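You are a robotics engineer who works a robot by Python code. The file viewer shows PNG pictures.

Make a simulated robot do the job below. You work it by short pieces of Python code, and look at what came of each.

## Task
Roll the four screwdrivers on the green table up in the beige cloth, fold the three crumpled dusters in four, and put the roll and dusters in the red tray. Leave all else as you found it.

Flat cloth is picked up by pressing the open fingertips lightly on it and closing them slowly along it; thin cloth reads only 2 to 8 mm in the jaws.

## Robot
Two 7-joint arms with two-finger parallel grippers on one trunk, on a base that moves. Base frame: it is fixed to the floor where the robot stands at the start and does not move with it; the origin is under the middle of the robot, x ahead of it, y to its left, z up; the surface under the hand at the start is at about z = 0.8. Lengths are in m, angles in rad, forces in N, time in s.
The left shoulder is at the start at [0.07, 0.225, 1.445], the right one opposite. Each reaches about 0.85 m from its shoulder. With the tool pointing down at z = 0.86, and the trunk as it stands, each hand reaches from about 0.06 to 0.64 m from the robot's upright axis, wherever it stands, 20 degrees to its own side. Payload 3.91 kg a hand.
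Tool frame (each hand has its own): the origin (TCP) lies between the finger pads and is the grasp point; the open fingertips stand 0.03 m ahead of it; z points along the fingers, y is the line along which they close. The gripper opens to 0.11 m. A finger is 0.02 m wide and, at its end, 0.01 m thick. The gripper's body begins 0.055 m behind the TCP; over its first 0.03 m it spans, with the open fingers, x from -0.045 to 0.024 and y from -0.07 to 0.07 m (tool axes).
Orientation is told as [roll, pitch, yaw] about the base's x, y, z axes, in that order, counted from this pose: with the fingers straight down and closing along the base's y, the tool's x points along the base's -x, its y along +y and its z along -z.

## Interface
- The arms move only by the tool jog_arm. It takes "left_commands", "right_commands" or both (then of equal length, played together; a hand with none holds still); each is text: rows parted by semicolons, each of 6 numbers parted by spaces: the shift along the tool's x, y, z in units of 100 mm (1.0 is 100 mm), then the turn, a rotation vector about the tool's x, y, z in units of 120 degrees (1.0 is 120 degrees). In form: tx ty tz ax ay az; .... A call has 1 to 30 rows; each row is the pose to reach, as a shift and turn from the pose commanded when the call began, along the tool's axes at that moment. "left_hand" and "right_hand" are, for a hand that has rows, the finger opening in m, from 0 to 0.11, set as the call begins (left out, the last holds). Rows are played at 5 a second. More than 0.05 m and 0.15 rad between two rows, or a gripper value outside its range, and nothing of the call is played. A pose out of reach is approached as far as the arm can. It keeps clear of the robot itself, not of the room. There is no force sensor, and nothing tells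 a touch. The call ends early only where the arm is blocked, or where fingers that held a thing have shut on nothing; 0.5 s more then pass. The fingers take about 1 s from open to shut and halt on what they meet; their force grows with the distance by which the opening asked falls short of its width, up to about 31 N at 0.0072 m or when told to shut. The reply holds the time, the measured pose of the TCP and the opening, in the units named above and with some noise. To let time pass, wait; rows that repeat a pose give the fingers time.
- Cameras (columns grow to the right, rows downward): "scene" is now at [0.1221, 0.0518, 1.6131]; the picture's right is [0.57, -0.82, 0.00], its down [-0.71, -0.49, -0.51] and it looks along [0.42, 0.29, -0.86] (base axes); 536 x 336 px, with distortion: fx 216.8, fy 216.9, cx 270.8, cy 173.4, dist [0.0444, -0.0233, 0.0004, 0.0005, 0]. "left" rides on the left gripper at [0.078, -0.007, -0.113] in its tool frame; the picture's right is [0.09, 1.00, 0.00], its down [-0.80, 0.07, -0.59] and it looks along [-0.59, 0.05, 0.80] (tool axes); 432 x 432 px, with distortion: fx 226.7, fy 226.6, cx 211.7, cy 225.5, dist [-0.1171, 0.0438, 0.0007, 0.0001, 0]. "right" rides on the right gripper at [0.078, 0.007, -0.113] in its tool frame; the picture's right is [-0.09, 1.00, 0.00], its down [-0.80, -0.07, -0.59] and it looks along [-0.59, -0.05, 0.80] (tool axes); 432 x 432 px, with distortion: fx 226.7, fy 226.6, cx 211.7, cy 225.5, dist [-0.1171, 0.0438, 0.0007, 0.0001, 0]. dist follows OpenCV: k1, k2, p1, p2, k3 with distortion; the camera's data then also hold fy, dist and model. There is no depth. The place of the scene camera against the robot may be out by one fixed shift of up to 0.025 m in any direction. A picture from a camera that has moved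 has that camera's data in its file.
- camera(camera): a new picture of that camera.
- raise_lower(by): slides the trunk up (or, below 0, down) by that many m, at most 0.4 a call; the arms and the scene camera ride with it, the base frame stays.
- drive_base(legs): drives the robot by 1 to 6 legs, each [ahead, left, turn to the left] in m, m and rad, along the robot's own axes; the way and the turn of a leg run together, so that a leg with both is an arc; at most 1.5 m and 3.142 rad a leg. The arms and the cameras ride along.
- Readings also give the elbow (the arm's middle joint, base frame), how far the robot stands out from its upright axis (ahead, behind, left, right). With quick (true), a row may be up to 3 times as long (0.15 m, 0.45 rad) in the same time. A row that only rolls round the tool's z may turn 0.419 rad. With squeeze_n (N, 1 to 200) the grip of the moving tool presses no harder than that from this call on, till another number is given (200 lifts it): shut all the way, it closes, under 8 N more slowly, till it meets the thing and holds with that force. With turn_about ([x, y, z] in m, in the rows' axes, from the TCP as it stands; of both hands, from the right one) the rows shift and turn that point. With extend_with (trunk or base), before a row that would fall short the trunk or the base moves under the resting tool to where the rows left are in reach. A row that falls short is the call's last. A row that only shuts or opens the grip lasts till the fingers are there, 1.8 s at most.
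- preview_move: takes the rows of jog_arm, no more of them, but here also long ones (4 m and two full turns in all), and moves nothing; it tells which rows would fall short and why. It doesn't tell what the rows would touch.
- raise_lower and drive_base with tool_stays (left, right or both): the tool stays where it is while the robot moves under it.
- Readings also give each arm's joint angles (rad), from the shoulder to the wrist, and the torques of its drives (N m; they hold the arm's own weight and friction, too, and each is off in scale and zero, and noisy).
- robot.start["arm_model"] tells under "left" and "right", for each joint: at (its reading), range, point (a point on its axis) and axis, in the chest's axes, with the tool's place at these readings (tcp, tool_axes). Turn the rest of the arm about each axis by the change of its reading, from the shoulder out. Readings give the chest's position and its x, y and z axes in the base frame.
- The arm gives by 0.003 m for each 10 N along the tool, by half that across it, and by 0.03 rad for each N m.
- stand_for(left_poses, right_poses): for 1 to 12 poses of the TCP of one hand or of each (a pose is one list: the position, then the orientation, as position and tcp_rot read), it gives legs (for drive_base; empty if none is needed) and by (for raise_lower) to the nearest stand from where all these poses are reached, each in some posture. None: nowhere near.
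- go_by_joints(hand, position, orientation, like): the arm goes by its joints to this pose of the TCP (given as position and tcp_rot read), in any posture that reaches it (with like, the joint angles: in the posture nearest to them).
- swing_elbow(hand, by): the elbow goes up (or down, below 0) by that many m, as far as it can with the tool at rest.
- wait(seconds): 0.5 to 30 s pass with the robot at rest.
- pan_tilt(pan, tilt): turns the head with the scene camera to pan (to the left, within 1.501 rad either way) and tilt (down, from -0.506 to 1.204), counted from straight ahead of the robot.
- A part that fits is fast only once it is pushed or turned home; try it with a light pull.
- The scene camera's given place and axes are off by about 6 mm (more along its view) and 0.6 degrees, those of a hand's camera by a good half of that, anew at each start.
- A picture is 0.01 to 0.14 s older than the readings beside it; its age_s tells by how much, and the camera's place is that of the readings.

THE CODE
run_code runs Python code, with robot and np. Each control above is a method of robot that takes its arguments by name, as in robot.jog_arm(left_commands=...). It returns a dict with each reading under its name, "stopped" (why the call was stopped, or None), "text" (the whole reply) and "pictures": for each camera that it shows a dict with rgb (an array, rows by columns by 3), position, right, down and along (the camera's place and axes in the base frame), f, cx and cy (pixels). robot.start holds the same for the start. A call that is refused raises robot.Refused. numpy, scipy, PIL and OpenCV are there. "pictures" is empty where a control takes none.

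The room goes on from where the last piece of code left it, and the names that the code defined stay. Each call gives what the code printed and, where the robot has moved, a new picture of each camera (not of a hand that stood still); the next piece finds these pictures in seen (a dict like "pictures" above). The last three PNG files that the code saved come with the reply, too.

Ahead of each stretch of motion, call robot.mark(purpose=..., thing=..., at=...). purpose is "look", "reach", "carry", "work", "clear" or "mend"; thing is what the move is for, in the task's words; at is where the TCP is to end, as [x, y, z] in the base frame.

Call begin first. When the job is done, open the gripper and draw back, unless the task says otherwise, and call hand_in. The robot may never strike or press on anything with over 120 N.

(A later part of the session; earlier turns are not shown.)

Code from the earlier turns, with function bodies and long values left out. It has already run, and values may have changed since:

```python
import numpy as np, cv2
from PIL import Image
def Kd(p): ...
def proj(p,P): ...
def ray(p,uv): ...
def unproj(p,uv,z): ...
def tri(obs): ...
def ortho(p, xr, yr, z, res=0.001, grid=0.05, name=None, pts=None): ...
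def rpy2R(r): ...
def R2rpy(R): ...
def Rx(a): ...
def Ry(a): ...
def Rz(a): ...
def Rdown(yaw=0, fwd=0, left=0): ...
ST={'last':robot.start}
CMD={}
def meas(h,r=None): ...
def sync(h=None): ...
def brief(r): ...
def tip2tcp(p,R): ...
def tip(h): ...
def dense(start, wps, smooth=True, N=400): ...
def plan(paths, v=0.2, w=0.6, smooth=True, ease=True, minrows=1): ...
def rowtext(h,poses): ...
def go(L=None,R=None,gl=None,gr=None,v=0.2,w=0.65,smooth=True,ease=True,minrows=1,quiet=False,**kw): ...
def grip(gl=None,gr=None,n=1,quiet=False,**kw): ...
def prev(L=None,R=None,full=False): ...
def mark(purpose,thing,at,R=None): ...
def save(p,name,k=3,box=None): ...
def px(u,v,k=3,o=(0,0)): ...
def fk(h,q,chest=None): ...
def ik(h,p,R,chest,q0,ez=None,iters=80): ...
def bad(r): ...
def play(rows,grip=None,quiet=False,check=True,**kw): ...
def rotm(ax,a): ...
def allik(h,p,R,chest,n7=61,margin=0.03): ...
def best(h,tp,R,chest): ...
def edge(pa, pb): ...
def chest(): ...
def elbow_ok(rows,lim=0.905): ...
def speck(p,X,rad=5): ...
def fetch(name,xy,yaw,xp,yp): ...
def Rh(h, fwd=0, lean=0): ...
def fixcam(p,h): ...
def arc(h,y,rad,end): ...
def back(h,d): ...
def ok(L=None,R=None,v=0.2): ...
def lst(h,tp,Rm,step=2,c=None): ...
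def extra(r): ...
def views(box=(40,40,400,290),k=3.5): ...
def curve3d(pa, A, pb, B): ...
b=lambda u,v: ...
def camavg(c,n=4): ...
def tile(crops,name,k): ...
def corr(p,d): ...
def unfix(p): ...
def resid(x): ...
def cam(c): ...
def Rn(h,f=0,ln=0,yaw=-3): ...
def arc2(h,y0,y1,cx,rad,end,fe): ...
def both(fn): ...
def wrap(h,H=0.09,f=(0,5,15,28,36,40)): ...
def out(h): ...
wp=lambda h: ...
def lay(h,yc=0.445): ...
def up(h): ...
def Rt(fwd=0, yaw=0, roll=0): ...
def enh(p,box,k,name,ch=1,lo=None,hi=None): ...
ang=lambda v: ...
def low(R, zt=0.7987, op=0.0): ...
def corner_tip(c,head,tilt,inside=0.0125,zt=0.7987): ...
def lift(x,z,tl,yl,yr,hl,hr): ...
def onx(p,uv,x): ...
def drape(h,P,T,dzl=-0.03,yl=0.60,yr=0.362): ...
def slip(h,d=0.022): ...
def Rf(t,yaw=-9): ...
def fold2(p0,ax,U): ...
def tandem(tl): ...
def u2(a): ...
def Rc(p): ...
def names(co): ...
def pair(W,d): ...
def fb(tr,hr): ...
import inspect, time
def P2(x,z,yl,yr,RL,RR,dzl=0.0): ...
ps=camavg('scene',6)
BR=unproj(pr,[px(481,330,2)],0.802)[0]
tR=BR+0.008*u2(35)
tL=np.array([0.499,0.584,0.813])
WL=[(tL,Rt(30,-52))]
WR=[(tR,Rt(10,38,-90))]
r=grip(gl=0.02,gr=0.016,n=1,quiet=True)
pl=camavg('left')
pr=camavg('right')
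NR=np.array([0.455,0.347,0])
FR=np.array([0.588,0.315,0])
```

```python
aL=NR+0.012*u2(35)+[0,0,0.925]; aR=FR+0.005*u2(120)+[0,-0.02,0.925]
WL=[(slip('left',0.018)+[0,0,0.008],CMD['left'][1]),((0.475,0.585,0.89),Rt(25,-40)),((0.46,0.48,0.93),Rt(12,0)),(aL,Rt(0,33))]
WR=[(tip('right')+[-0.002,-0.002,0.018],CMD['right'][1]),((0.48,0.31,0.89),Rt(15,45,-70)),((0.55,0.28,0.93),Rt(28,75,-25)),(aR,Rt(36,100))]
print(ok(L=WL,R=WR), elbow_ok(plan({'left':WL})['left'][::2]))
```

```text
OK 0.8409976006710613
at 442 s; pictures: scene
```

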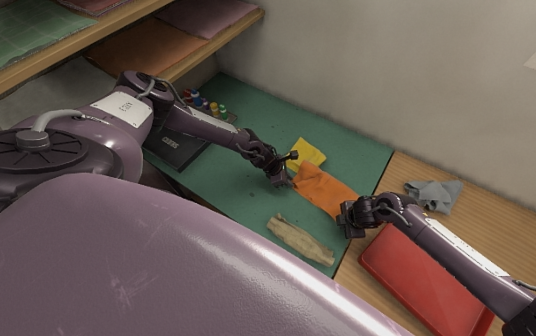

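```python
mark('reach','orange duster right-end corners',aL-[0,0,0.06],Rt(0,33))
r=go(L=WL,R=WR,v=0.2,w=0.7,quiet=True)
r=robot.raise_lower(by=-0.06); ST['last']=r; sync(); brief(r); print(chest(),tip('left'),tip('right'))
ps=camavg('scene',6); save(ps,'a.png',2.5); pl=camavg('left'); save(pl,'c.png',2); pr=camavg('right'); save(pr,'b.png',2)
```

```text
t 448.7 stopped: None
  left [0.4649, 0.3542, 0.8956] [-0.1, -0.3, -146.9] open 0.02 err mm [0.0, 0.0, 0.0] elbow [0.348, 0.607, 1.238] q [1.192, 0.108, -1.667, 1.19, -1.299, -0.298, 0.065]
  right [0.5876, 0.2815, 0.8892] [-0.2, 36.3, -80.1] open 0.0161 err mm [0.0, 0.0, 0.0] elbow [0.352, 0.073, 1.274] q [1.342, 0.297, -2.168, 0.819, -0.503, 0.782, -2.423]
[0.0067 0.3687 1.3513] [0.46474157 0.35416837 0.86560043] [0.58442628 0.29898574 0.86503026]
at 449 s; pictures: scene, right, left, a.png, c.png, b.png
```

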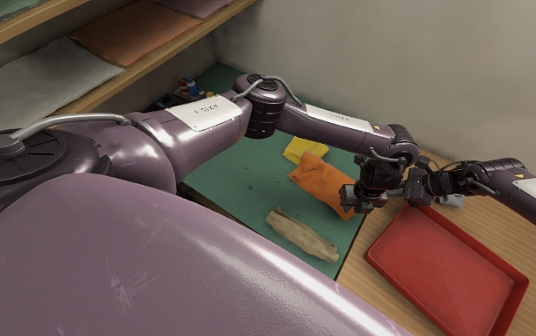

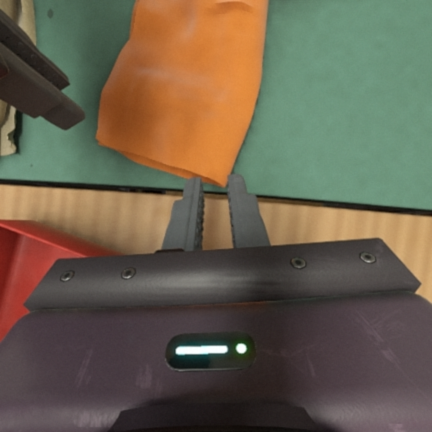

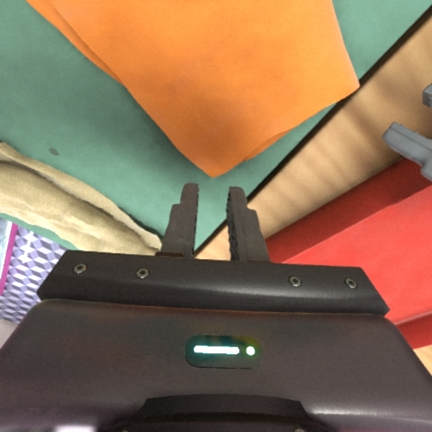

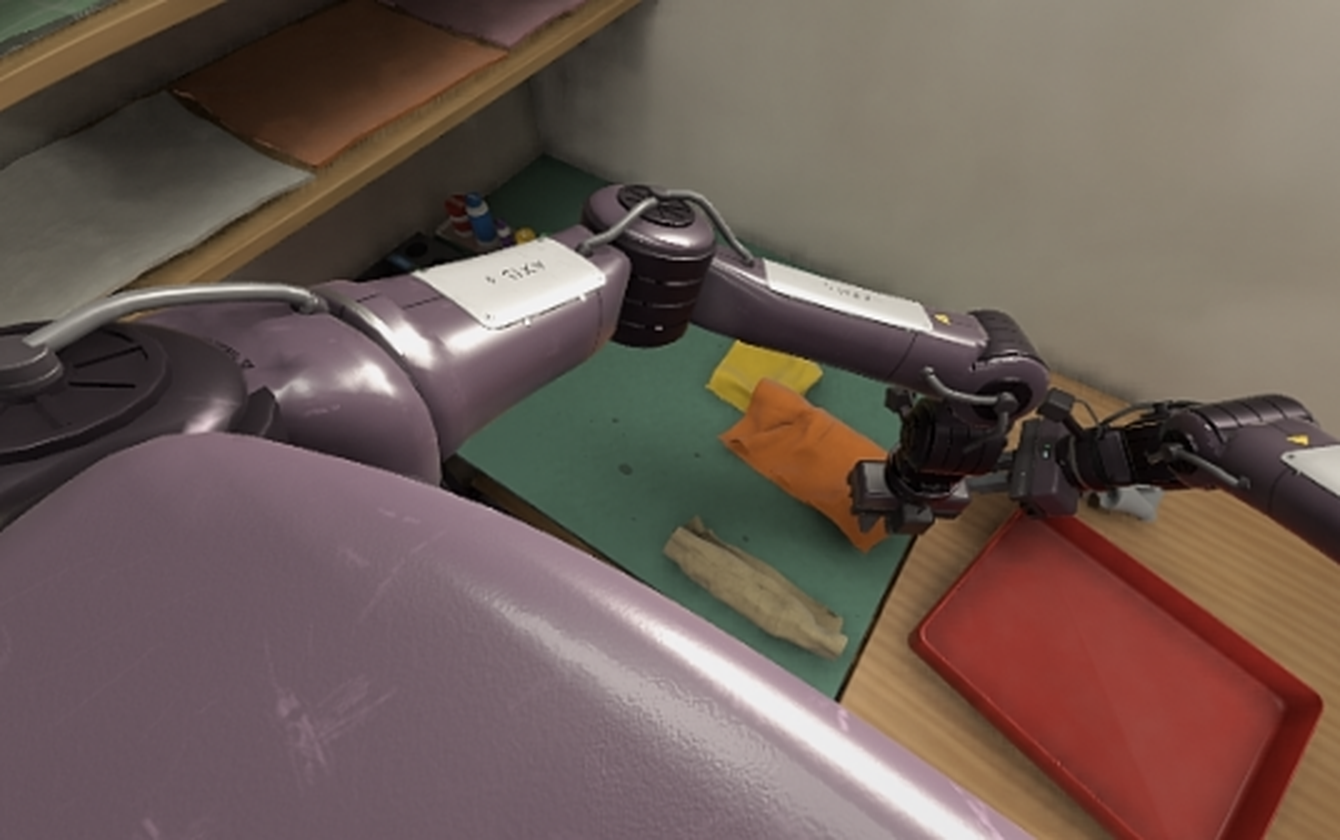

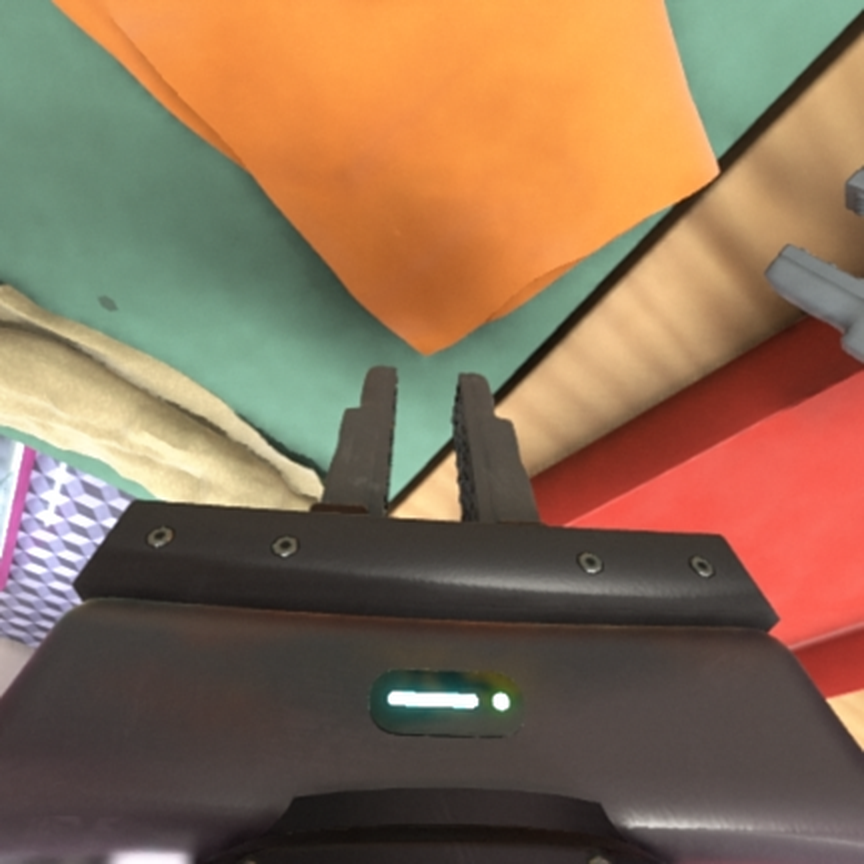

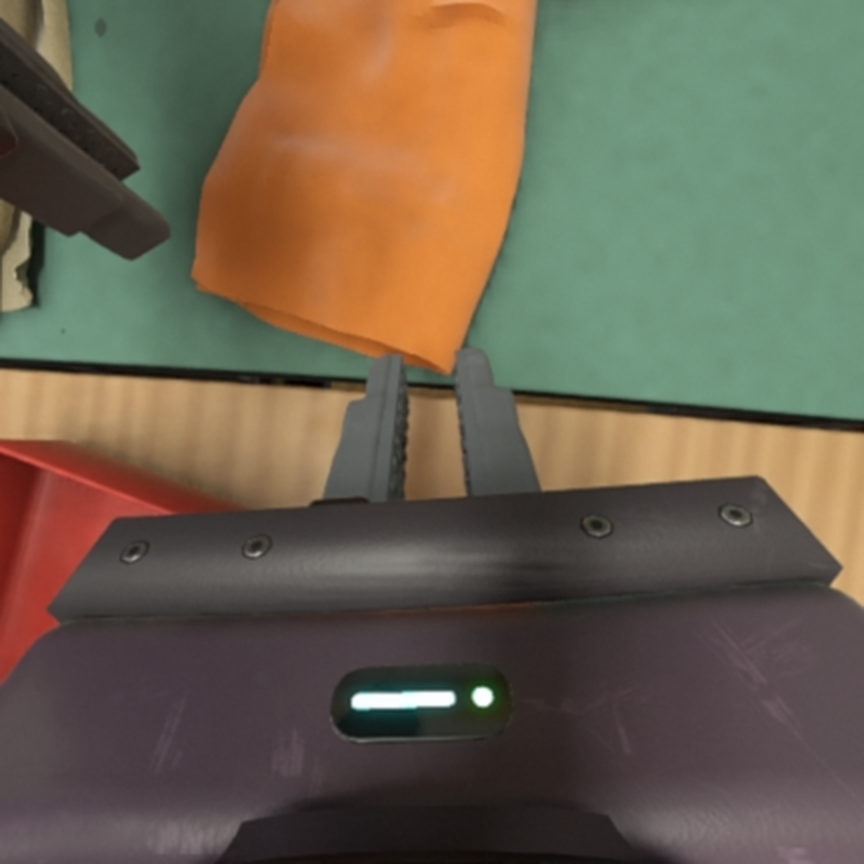

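```python
cN,e1=tri([(pl,px(425,355,2)),(pr,px(195,280,2))]); cF,e2=tri([(pl,px(718,174,2)),(pr,px(449,374,2))]); print(cN,e1,cF,e2)
q=unproj(pl,[px(425,355,2),px(355,297,2),px(490,320,2),px(560,272,2)],0.803); print(ang(q[1]-q[0]),ang(q[2]-q[0]),ang(q[3]-q[0]))
RL=Rt(-1,33); gL=cN+0.016*u2(35); gL[2]=0.7986
RR=Rt(36,102); gR=cF+0.024*u2(116); gR[2]=low(RR,0.7987)
print(gL,gR, np.linalg.norm((gL-gR)[:2]))
print(ok(L=[(gL,RL)],R=[(gR,RR)]))
```

```text
[0.45577269 0.34765334 0.80550015] [np.float64(0.0011), np.float64(0.0011)] [0.58872159 0.30927391 0.81408881] [np.float64(0.0008), np.float64(0.0008)]
85.81972485719558 -21.3290879376767 -17.704420974226682
[0.46887912 0.35683056 0.7986    ] [0.57820069 0.33084497 0.80457785] 0.11236750134377267
OK
at 449 s; pictures: scene
```

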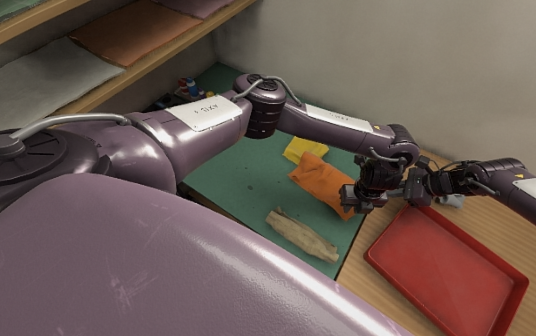

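```python
mark('reach','orange duster right-end corners',gL,RL)
r=go(L=[(gL+[0,0,0.022],RL),(gL,RL)],R=[(gR+[0,-0.004,0.022],RR),(gR,RR)],gl=0.066,gr=0.046,v=0.06)
pl=camavg('left'); pr=camavg('right')
a=np.concatenate([pl['rgb'][90:290,110:330],pr['rgb'][90:290,110:330]],1)
r=grip(gl=0,gr=0,n=2,squeeze_n=12)
pl=camavg('left'); pr=camavg('right')
b=np.concatenate([pl['rgb'][90:290,110:330],pr['rgb'][90:290,110:330]],1)
Image.fromarray(np.concatenate([a,b],0)).resize((1320,1200),Image.LANCZOS).save('a.png')
```

```text
t 450.6 stopped: None
  left [0.4691, 0.3568, 0.8312] [0.5, -0.8, -147.5] open 0.0662 err mm [-0.2, -0.3, 2.6] elbow [0.336, 0.588, 1.212] q [1.096, 0.044, -1.735, 0.979, -1.141, -0.278, -0.093]
  right [0.5832, 0.3132, 0.8314] [0.3, 35.9, -77.8] open 0.046 err mm [1.3, -0.4, 2.6] elbow [0.34, 0.141, 1.219] q [1.157, 0.065, -2.257, 0.442, -0.394, 0.902, -2.402]
t 455.0 stopped: None
  left [0.4709, 0.3539, 0.8315] [0.8, -0.5, -147.3] open 0.0025 err mm [1.6, -3.2, 2.9] elbow [0.336, 0.587, 1.2111] q [1.096, 0.04, -1.733, 0.977, -1.136, -0.283, -0.093]
  right [0.5828, 0.3136, 0.8313] [0.3, 35.9, -77.8] open 0.003 err mm [0.9, 0.0, 2.5] elbow [0.341, 0.14, 1.22] q [1.161, 0.07, -2.253, 0.452, -0.398, 0.895, -2.402]
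at 455 s; pictures: scene, right, left, a.png
```

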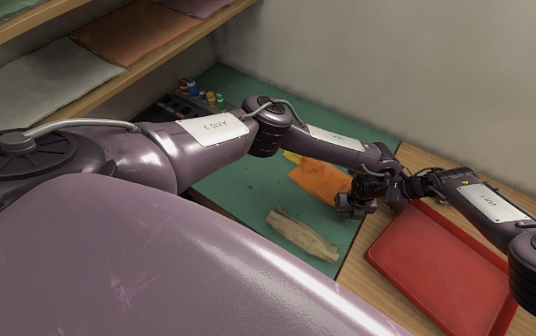

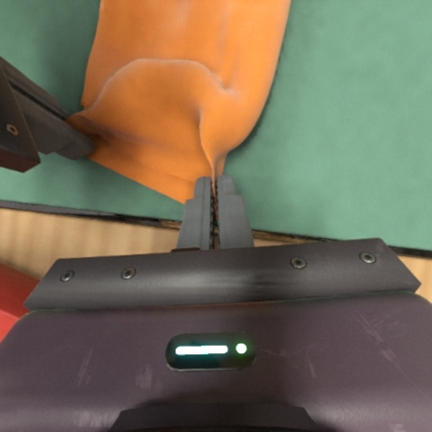

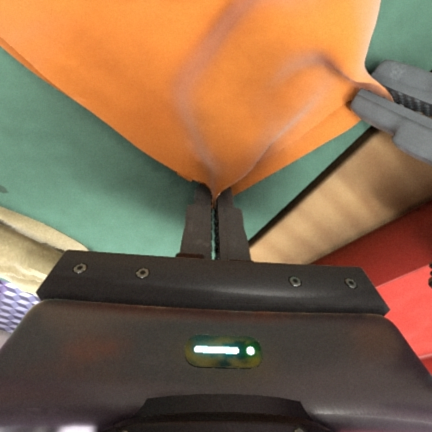

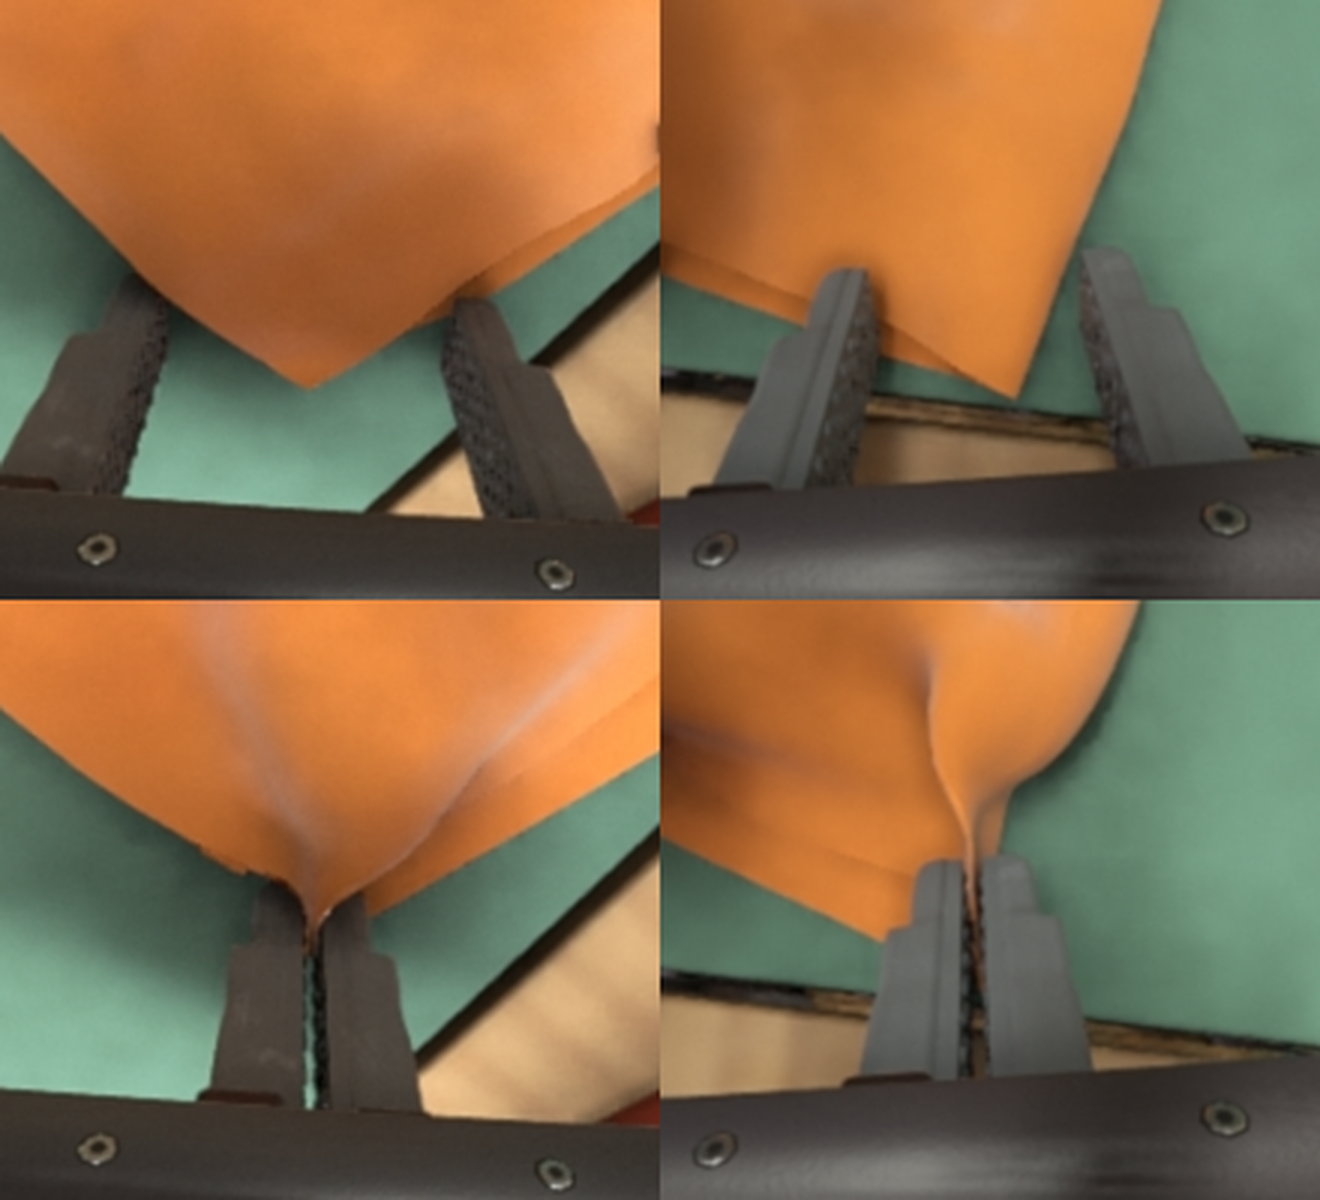

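```python
WL=[(np.array([0.474,0.375,0.86]),Rt(4,25))]; WR=[(np.array([0.578,0.335,0.865]),Rt(36,96))]
print(ok(L=WL,R=WR))
mark('work','orange duster second fold',WR[-1][0],WR[-1][1])
r=go(L=WL,R=WR,gl=0,gr=0,v=0.08,squeeze_n=22)
pl=camavg('left'); save(pl,'a.png',2); pr=camavg('right'); save(pr,'b.png',2); ps=camavg('scene'); enh(ps,(270,130,420,260),7,'c.png')
```

```text
OK
t 456.8 stopped: None
  left [0.473, 0.3745, 0.8891] [0.2, 4.1, -155.1] open 0.0023 err mm [0.9, 0.4, -0.8] elbow [0.348, 0.622, 1.242] q [1.206, 0.155, -1.716, 1.251, -1.253, -0.354, -0.061]
  right [0.5789, 0.3184, 0.8889] [0.2, 35.8, -83.8] open 0.0028 err mm [-0.9, 0.9, -0.4] elbow [0.352, 0.072, 1.274] q [1.337, 0.304, -2.103, 0.929, -0.501, 0.627, -2.334]
at 457 s; pictures: scene, right, left, a.png, b.png, c.png
```

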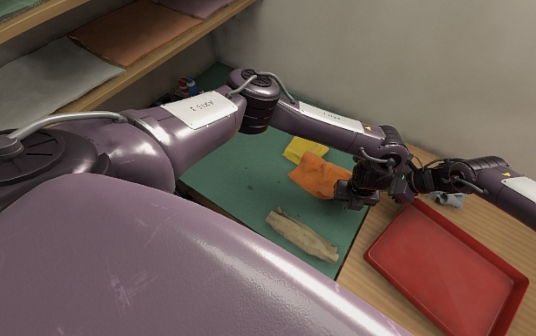

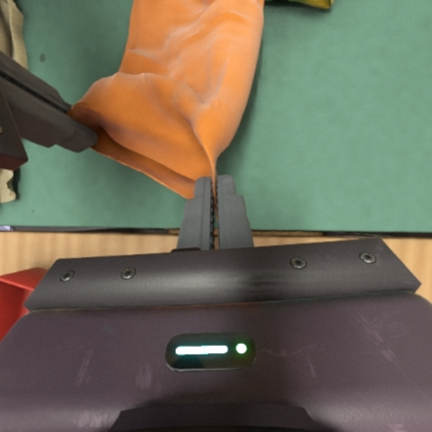

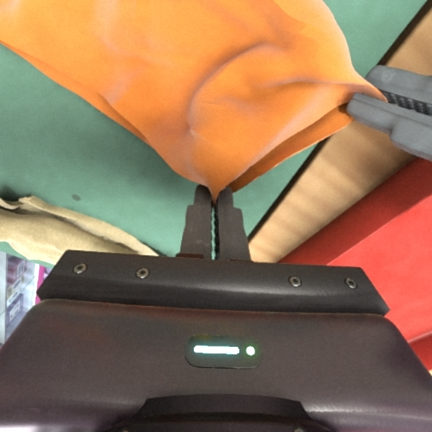

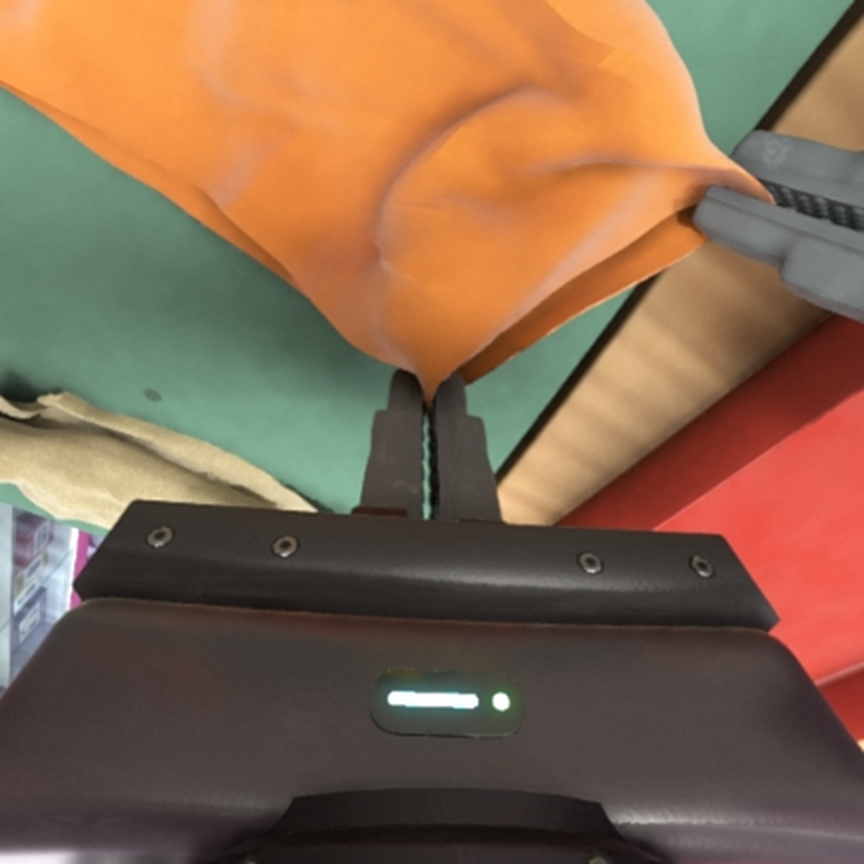

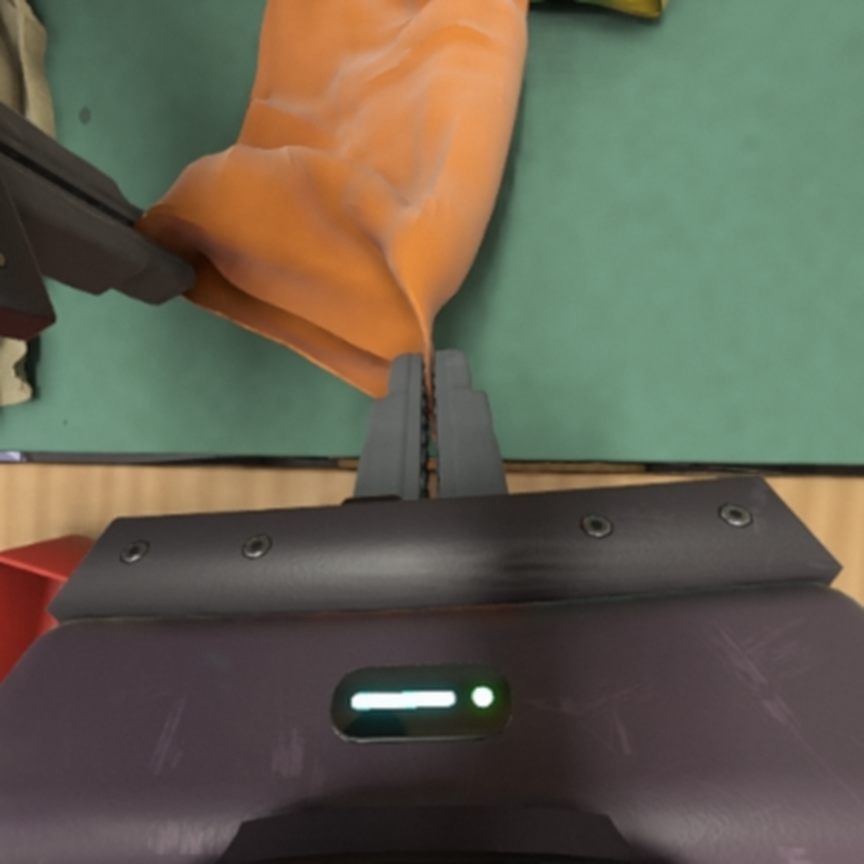

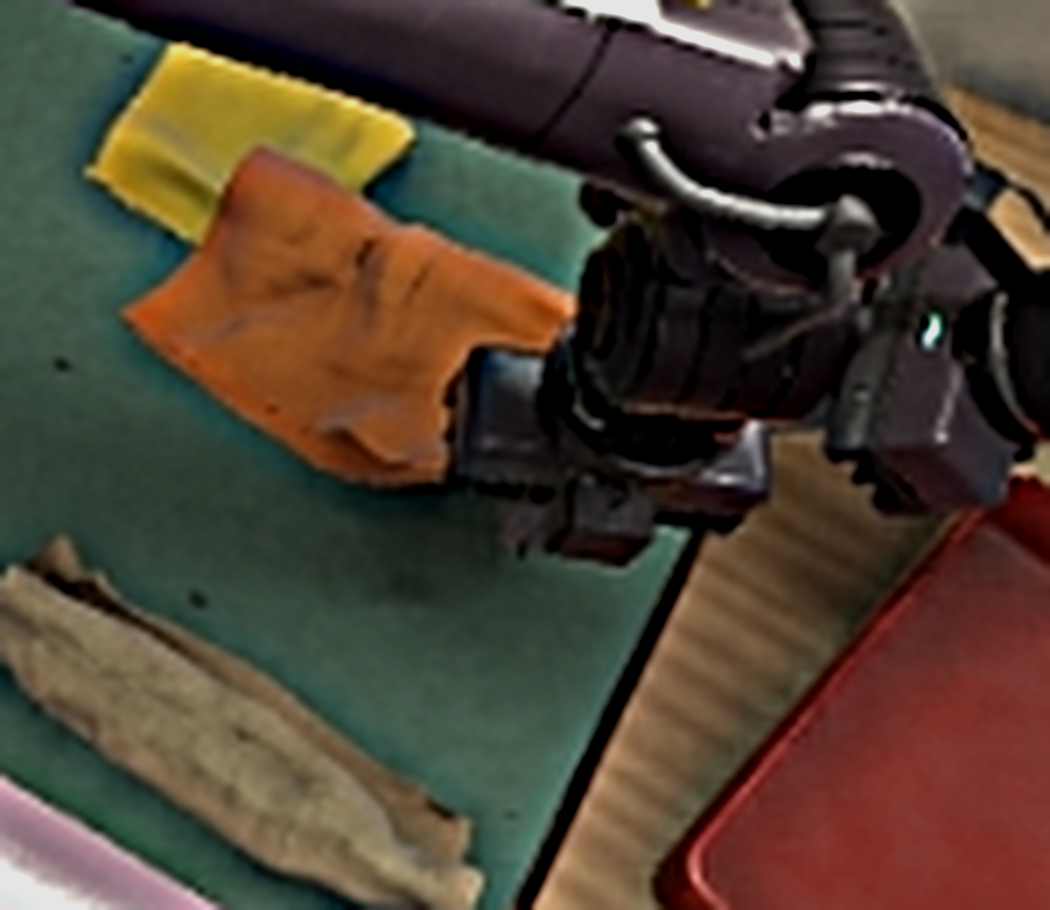

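```python
W=[((0.528,0.40,0.935),-34,(14,10),(38,84)),((0.535,0.445,1.01),-55,(28,-12),(42,66)),((0.545,0.43,1.075),-76,(40,-28),(47,47)),((0.555,0.40,1.09),-90,(47,-36),(50,34))]
WL,WR=pair(W,0.104)
print(ok(L=WL,R=WR), elbow_ok(plan({'left':WL})['left'][::3]))
c=chest()
for x,z,t in [(0.70,0.97,52),(0.76,0.93,56),(0.78,0.93,58),(0.63,0.81,35)]:
    print(x,z,best('left',np.array([x,0.45,z]),Rt(t,-30),c),best('right',np.array([x,0.35,z]),Rt(t,28),c))
```

```text
OK 0.8345309618683909
0.7 0.97 m1.04 z1.23 m0.88 z1.21
0.76 0.93 m0.82 z1.22 m0.67 z1.22
0.78 0.93 m0.75 z1.23 m0.59 z1.20
0.63 0.81 m0.86 z1.19 m0.70 z1.17
at 457 s; pictures: scene
```

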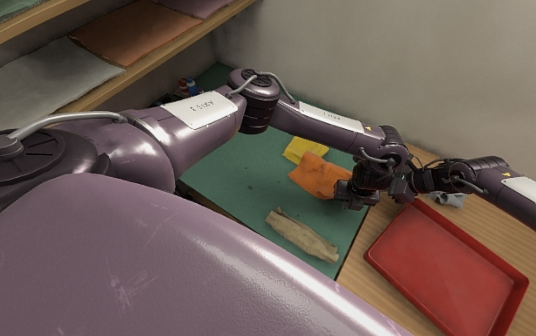

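```python
mark('work','orange duster second fold',WR[-1][0],WR[-1][1])
r=go(L=WL,R=WR,v=0.13,w=0.55)
time.sleep(1.2)
pl=camavg('left'); save(pl,'a.png',2); pr=camavg('right'); save(pr,'b.png',2); ps=camavg('scene',6); enh(ps,(270,110,420,260),6,'c.png')
```

```text
t 460.2 stopped: None
  left [0.5366, 0.465, 1.1105] [-0.3, 46.9, 143.8] open 0.0023 err mm [-0.6, 0.1, 0.0] elbow [0.25, 0.835, 1.344] q [1.55, 0.991, -1.754, 2.072, -0.602, -0.396, -1.342]
  right [0.5344, 0.3357, 1.1093] [0.3, 50.1, -145.7] open 0.0028 err mm [-1.5, 0.6, 0.0] elbow [0.285, -0.062, 1.317] q [1.414, 0.827, -1.634, 2.049, -0.613, -0.588, -1.293]
at 462 s; pictures: scene, right, left, a.png, b.png, c.png
```

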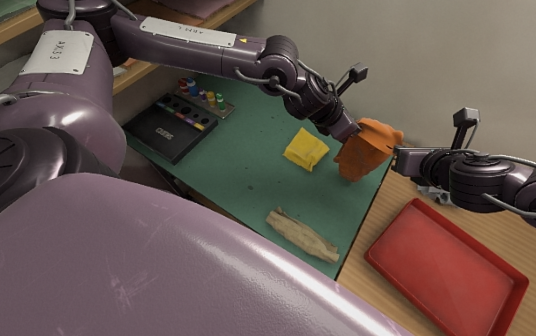

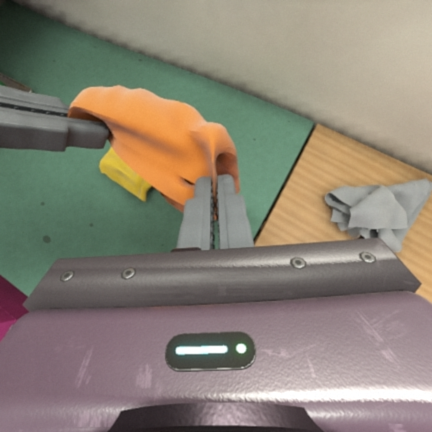

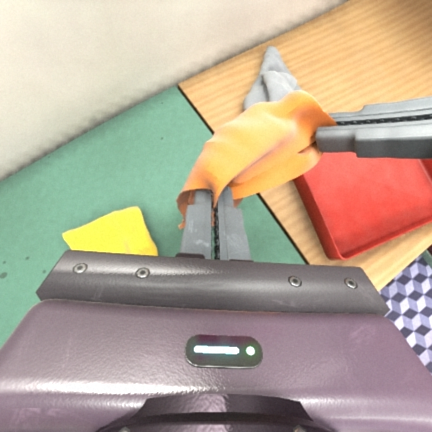

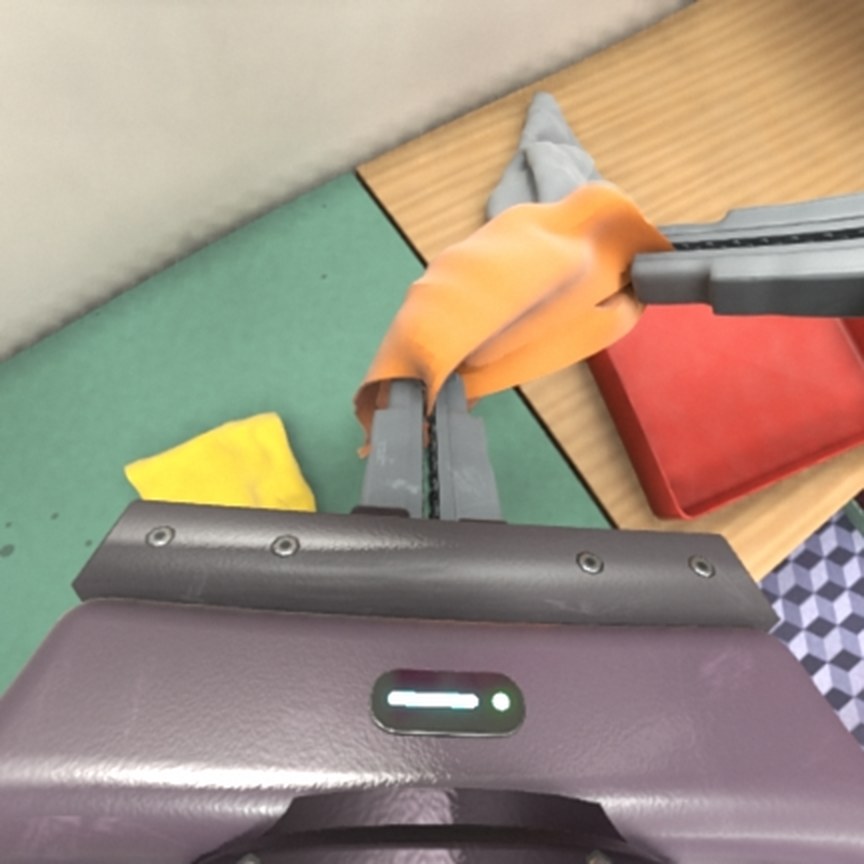

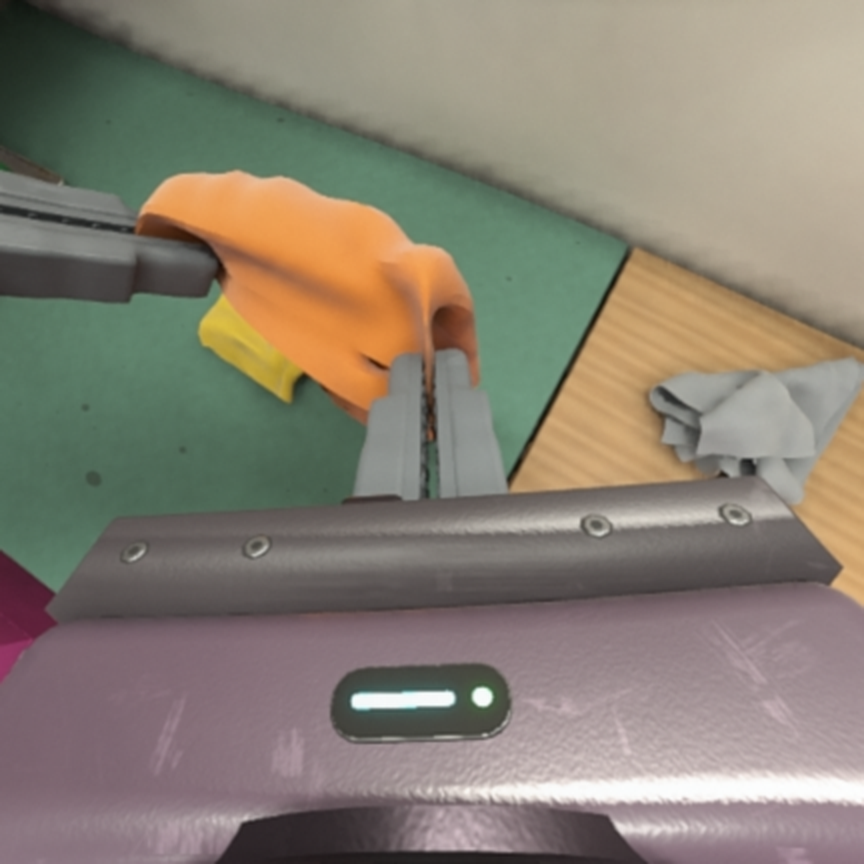

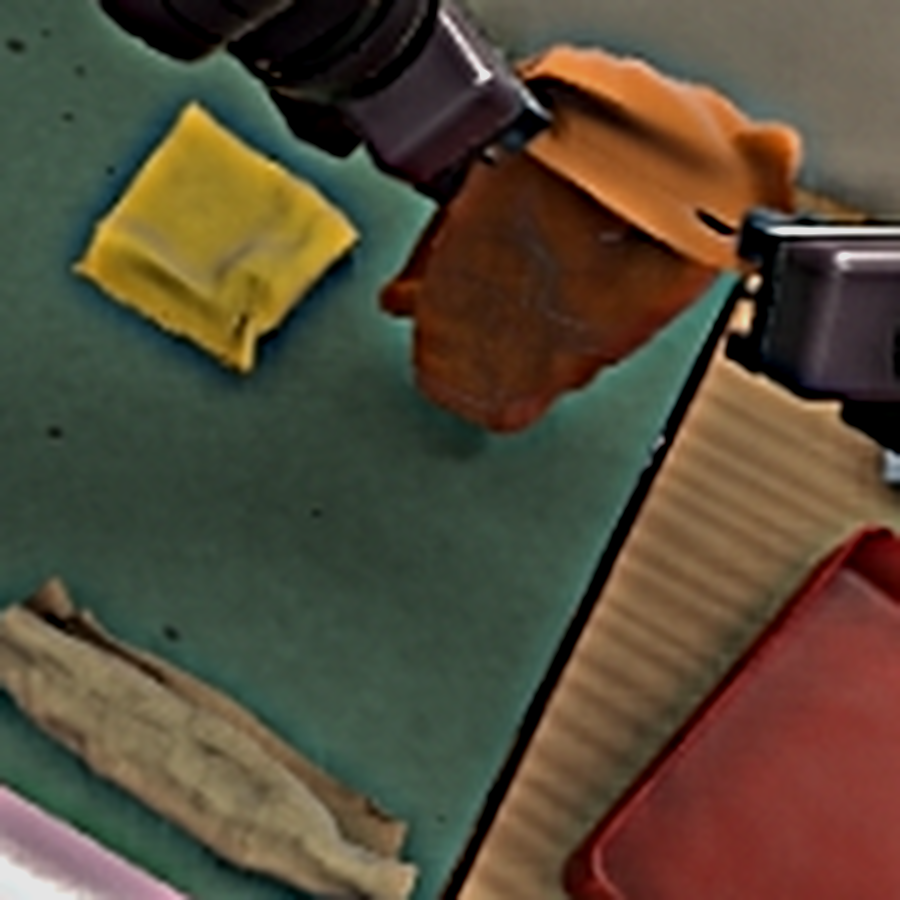

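```python
o=(270,110)
for uv in [(500,432),(420,385),(385,298),(412,318),(545,412),(600,368)]:
    print(uv,[onx(ps,px(*uv,6,o),x).tolist() for x in (0.53,0.56,0.59)])
print(tri([(ps,px(385,298,6,o)),(pl,px(362,455,2))]))
print(unproj(ps,[px(450,435,6,o)],0.8))
save(ps,'a.png',12,(320,125,405,195))
```

```text
(500, 432) [[0.53, 0.393, 0.926], [0.56, 0.391, 0.882], [0.59, 0.39, 0.838]]
(420, 385) [[0.53, 0.439, 0.93], [0.56, 0.44, 0.886], [0.59, 0.442, 0.842]]
(385, 298) [[0.53, 0.473, 0.982], [0.56, 0.477, 0.942], [0.59, 0.481, 0.902]]
(412, 318) [[0.53, 0.457, 0.977], [0.56, 0.46, 0.937], [0.59, 0.463, 0.897]]
(545, 412) [[0.53, 0.381, 0.96], [0.56, 0.379, 0.918], [0.59, 0.376, 0.877]]
(600, 368) [[0.53, 0.374, 1.009], [0.56, 0.37, 0.971], [0.59, 0.367, 0.933]]
(array([0.57949311, 0.47867566, 0.91633205]), [np.float64(0.0013), np.float64(0.0013)])
[[0.5966916  0.41241484 0.8       ]]
at 462 s; pictures: a.png
```

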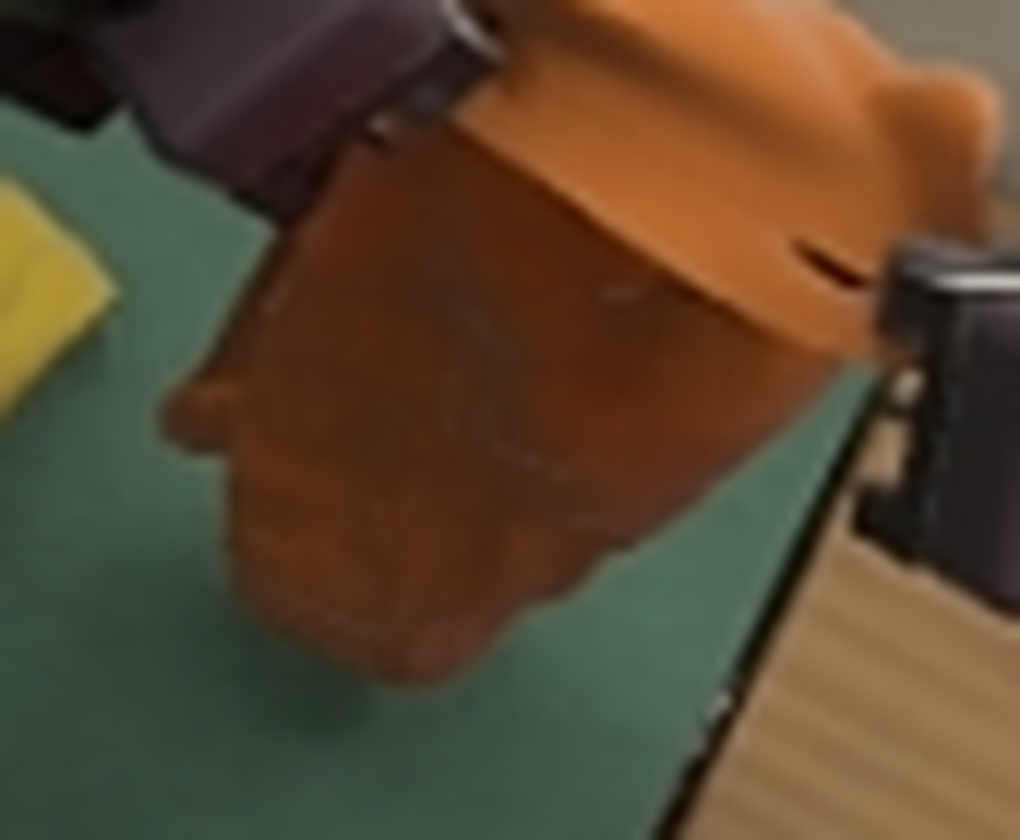

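```python
W=[((0.49,0.395,1.06),-90,(40,-42),(44,40)),((0.505,0.393,1.028),-90,(36,-42),(40,40)),((0.57,0.39,1.005),-90,(38,-38),(41,36)),((0.66,0.39,0.975),-90,(44,-33),(46,31))]
WL,WR=pair(W,0.104)
print(ok(L=WL,R=WR))
mark('work','orange duster second fold',WR[-1][0],WR[-1][1])
r=go(L=WL,R=WR,v=0.085,w=0.5)
pl=camavg('left'); save(pl,'a.png',2); pr=camavg('right'); save(pr,'b.png',2); ps=camavg('scene',6); save(ps,'c.png',9,(300,110,420,215))
```

```text
OK
t 466.4 stopped: None
  left [0.6424, 0.4524, 0.9963] [-0.3, 44.1, 146.4] open 0.0023 err mm [-0.1, -1.0, -0.3] elbow [0.315, 0.76, 1.297] q [1.37, 0.646, -1.824, 1.491, -0.407, -0.276, -1.484]
  right [0.6414, 0.3273, 0.9958] [0.0, 46.0, -148.7] open 0.0028 err mm [-0.1, 0.4, -0.0] elbow [0.322, -0.002, 1.275] q [1.285, 0.576, -1.723, 1.477, -0.414, -0.391, -1.491]
at 466 s; pictures: scene, right, left, a.png, b.png, c.png
```

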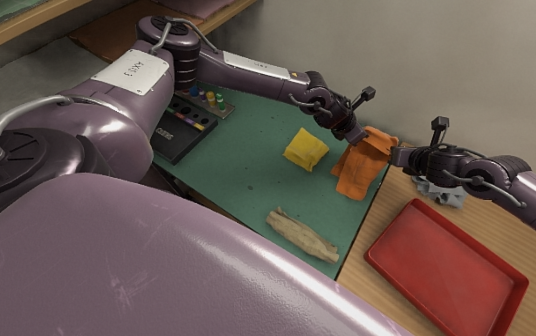

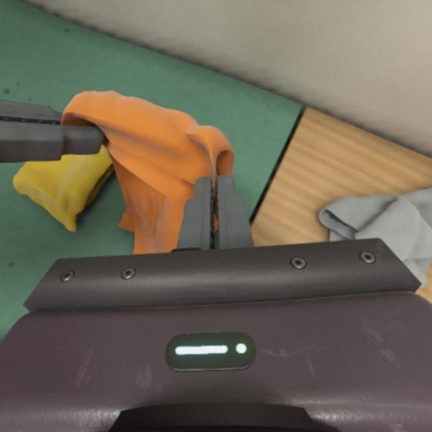

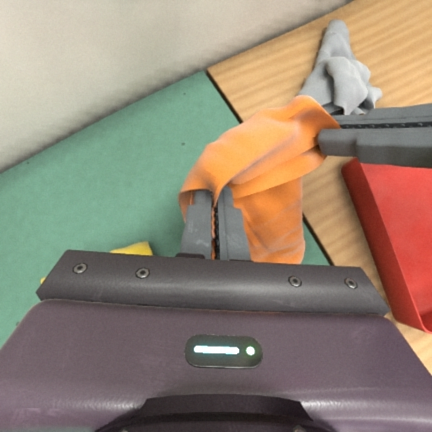

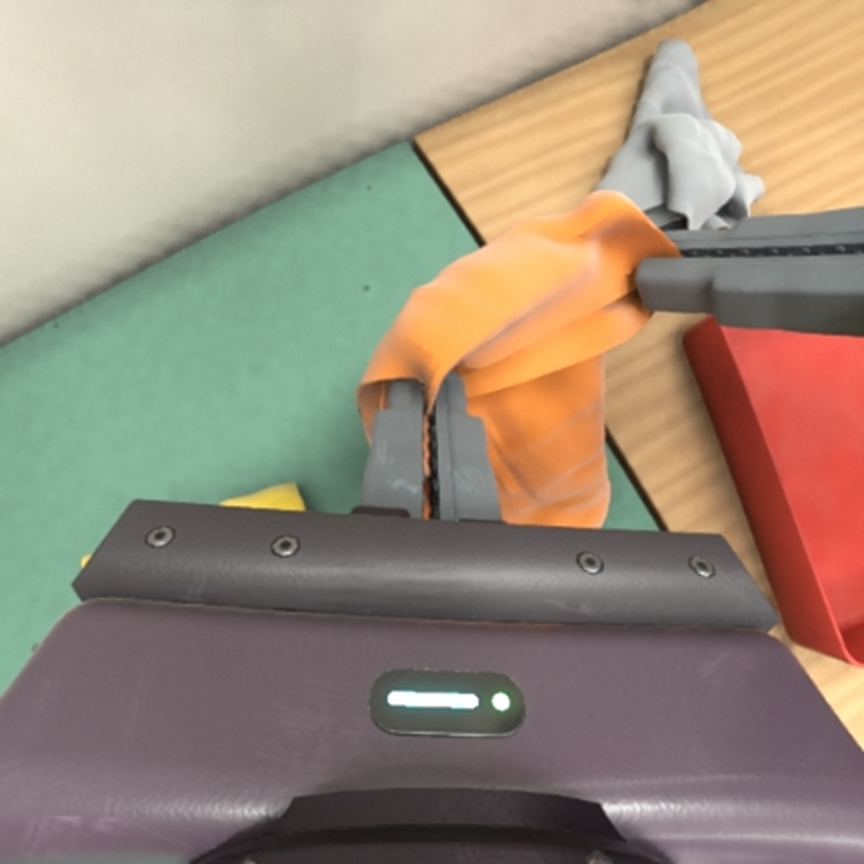

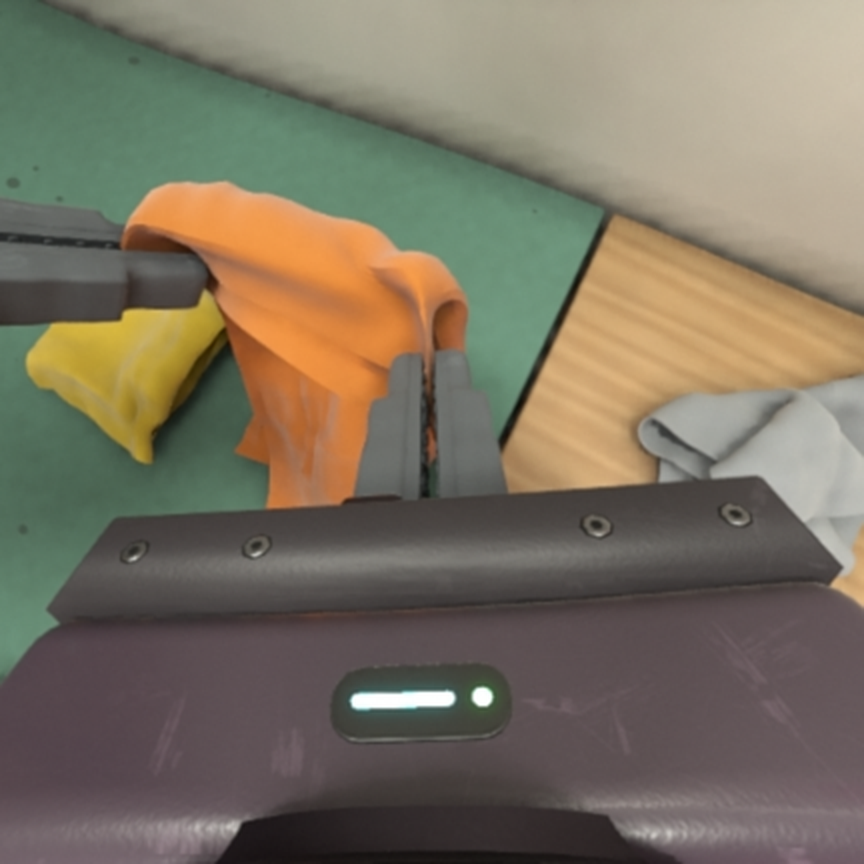

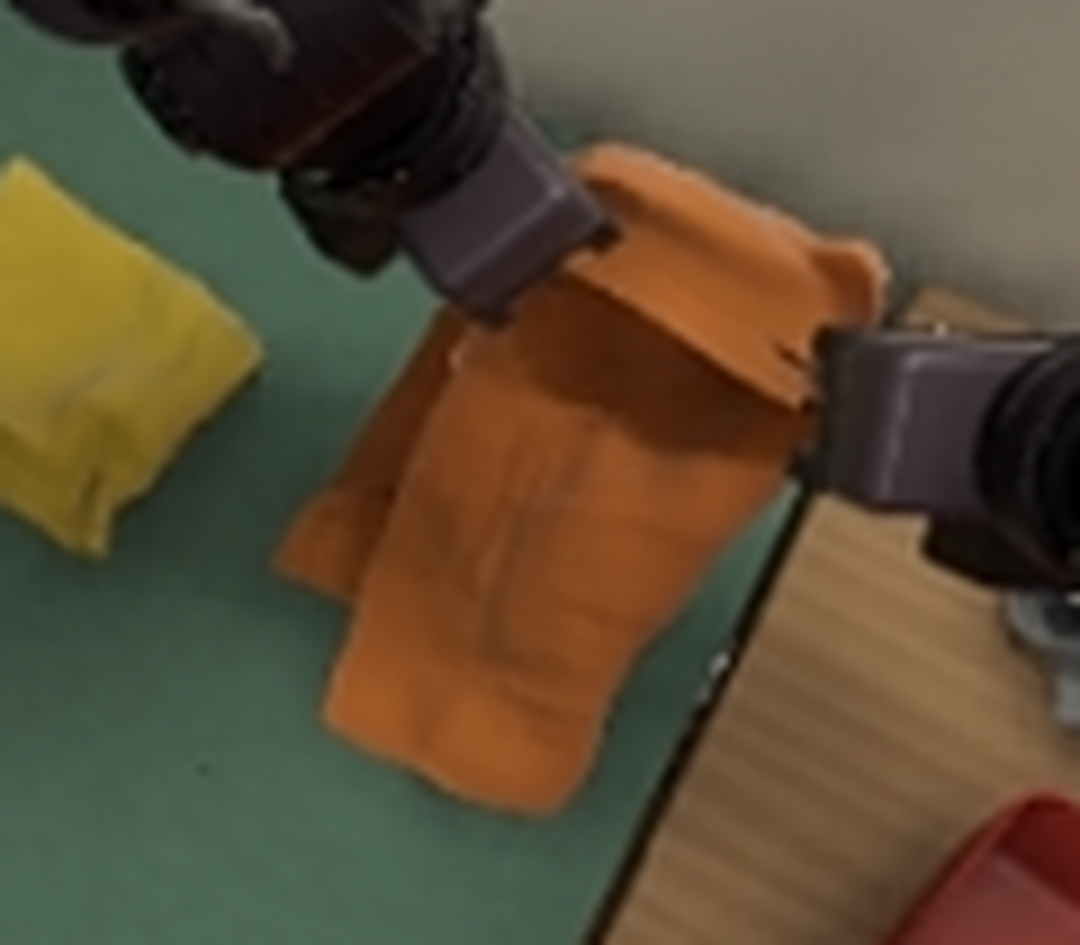

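```python
o=(300,110)
print(tri([(ps,px(275,570,9,o)),(pr,px(236,452,2))]))
print(unproj(ps,[px(275,570,9,o),px(325,718,9,o),px(560,812,9,o),px(620,690,9,o)],0.803).round(3))
ortho(ps,(0.48,0.85),(0.25,0.62),0.803,res=0.0004,name='a.png')
enh(pr,(50,80,250,260),5,'b.png')
```

```text
(array([0.59299684, 0.47309354, 0.81351406]), [np.float64(0.0008), np.float64(0.0008)])
[[0.601 0.475 0.803]
 [0.549 0.426 0.803]
 [0.565 0.332 0.803]
 [0.629 0.334 0.803]]
at 466 s; pictures: a.png, b.png
```

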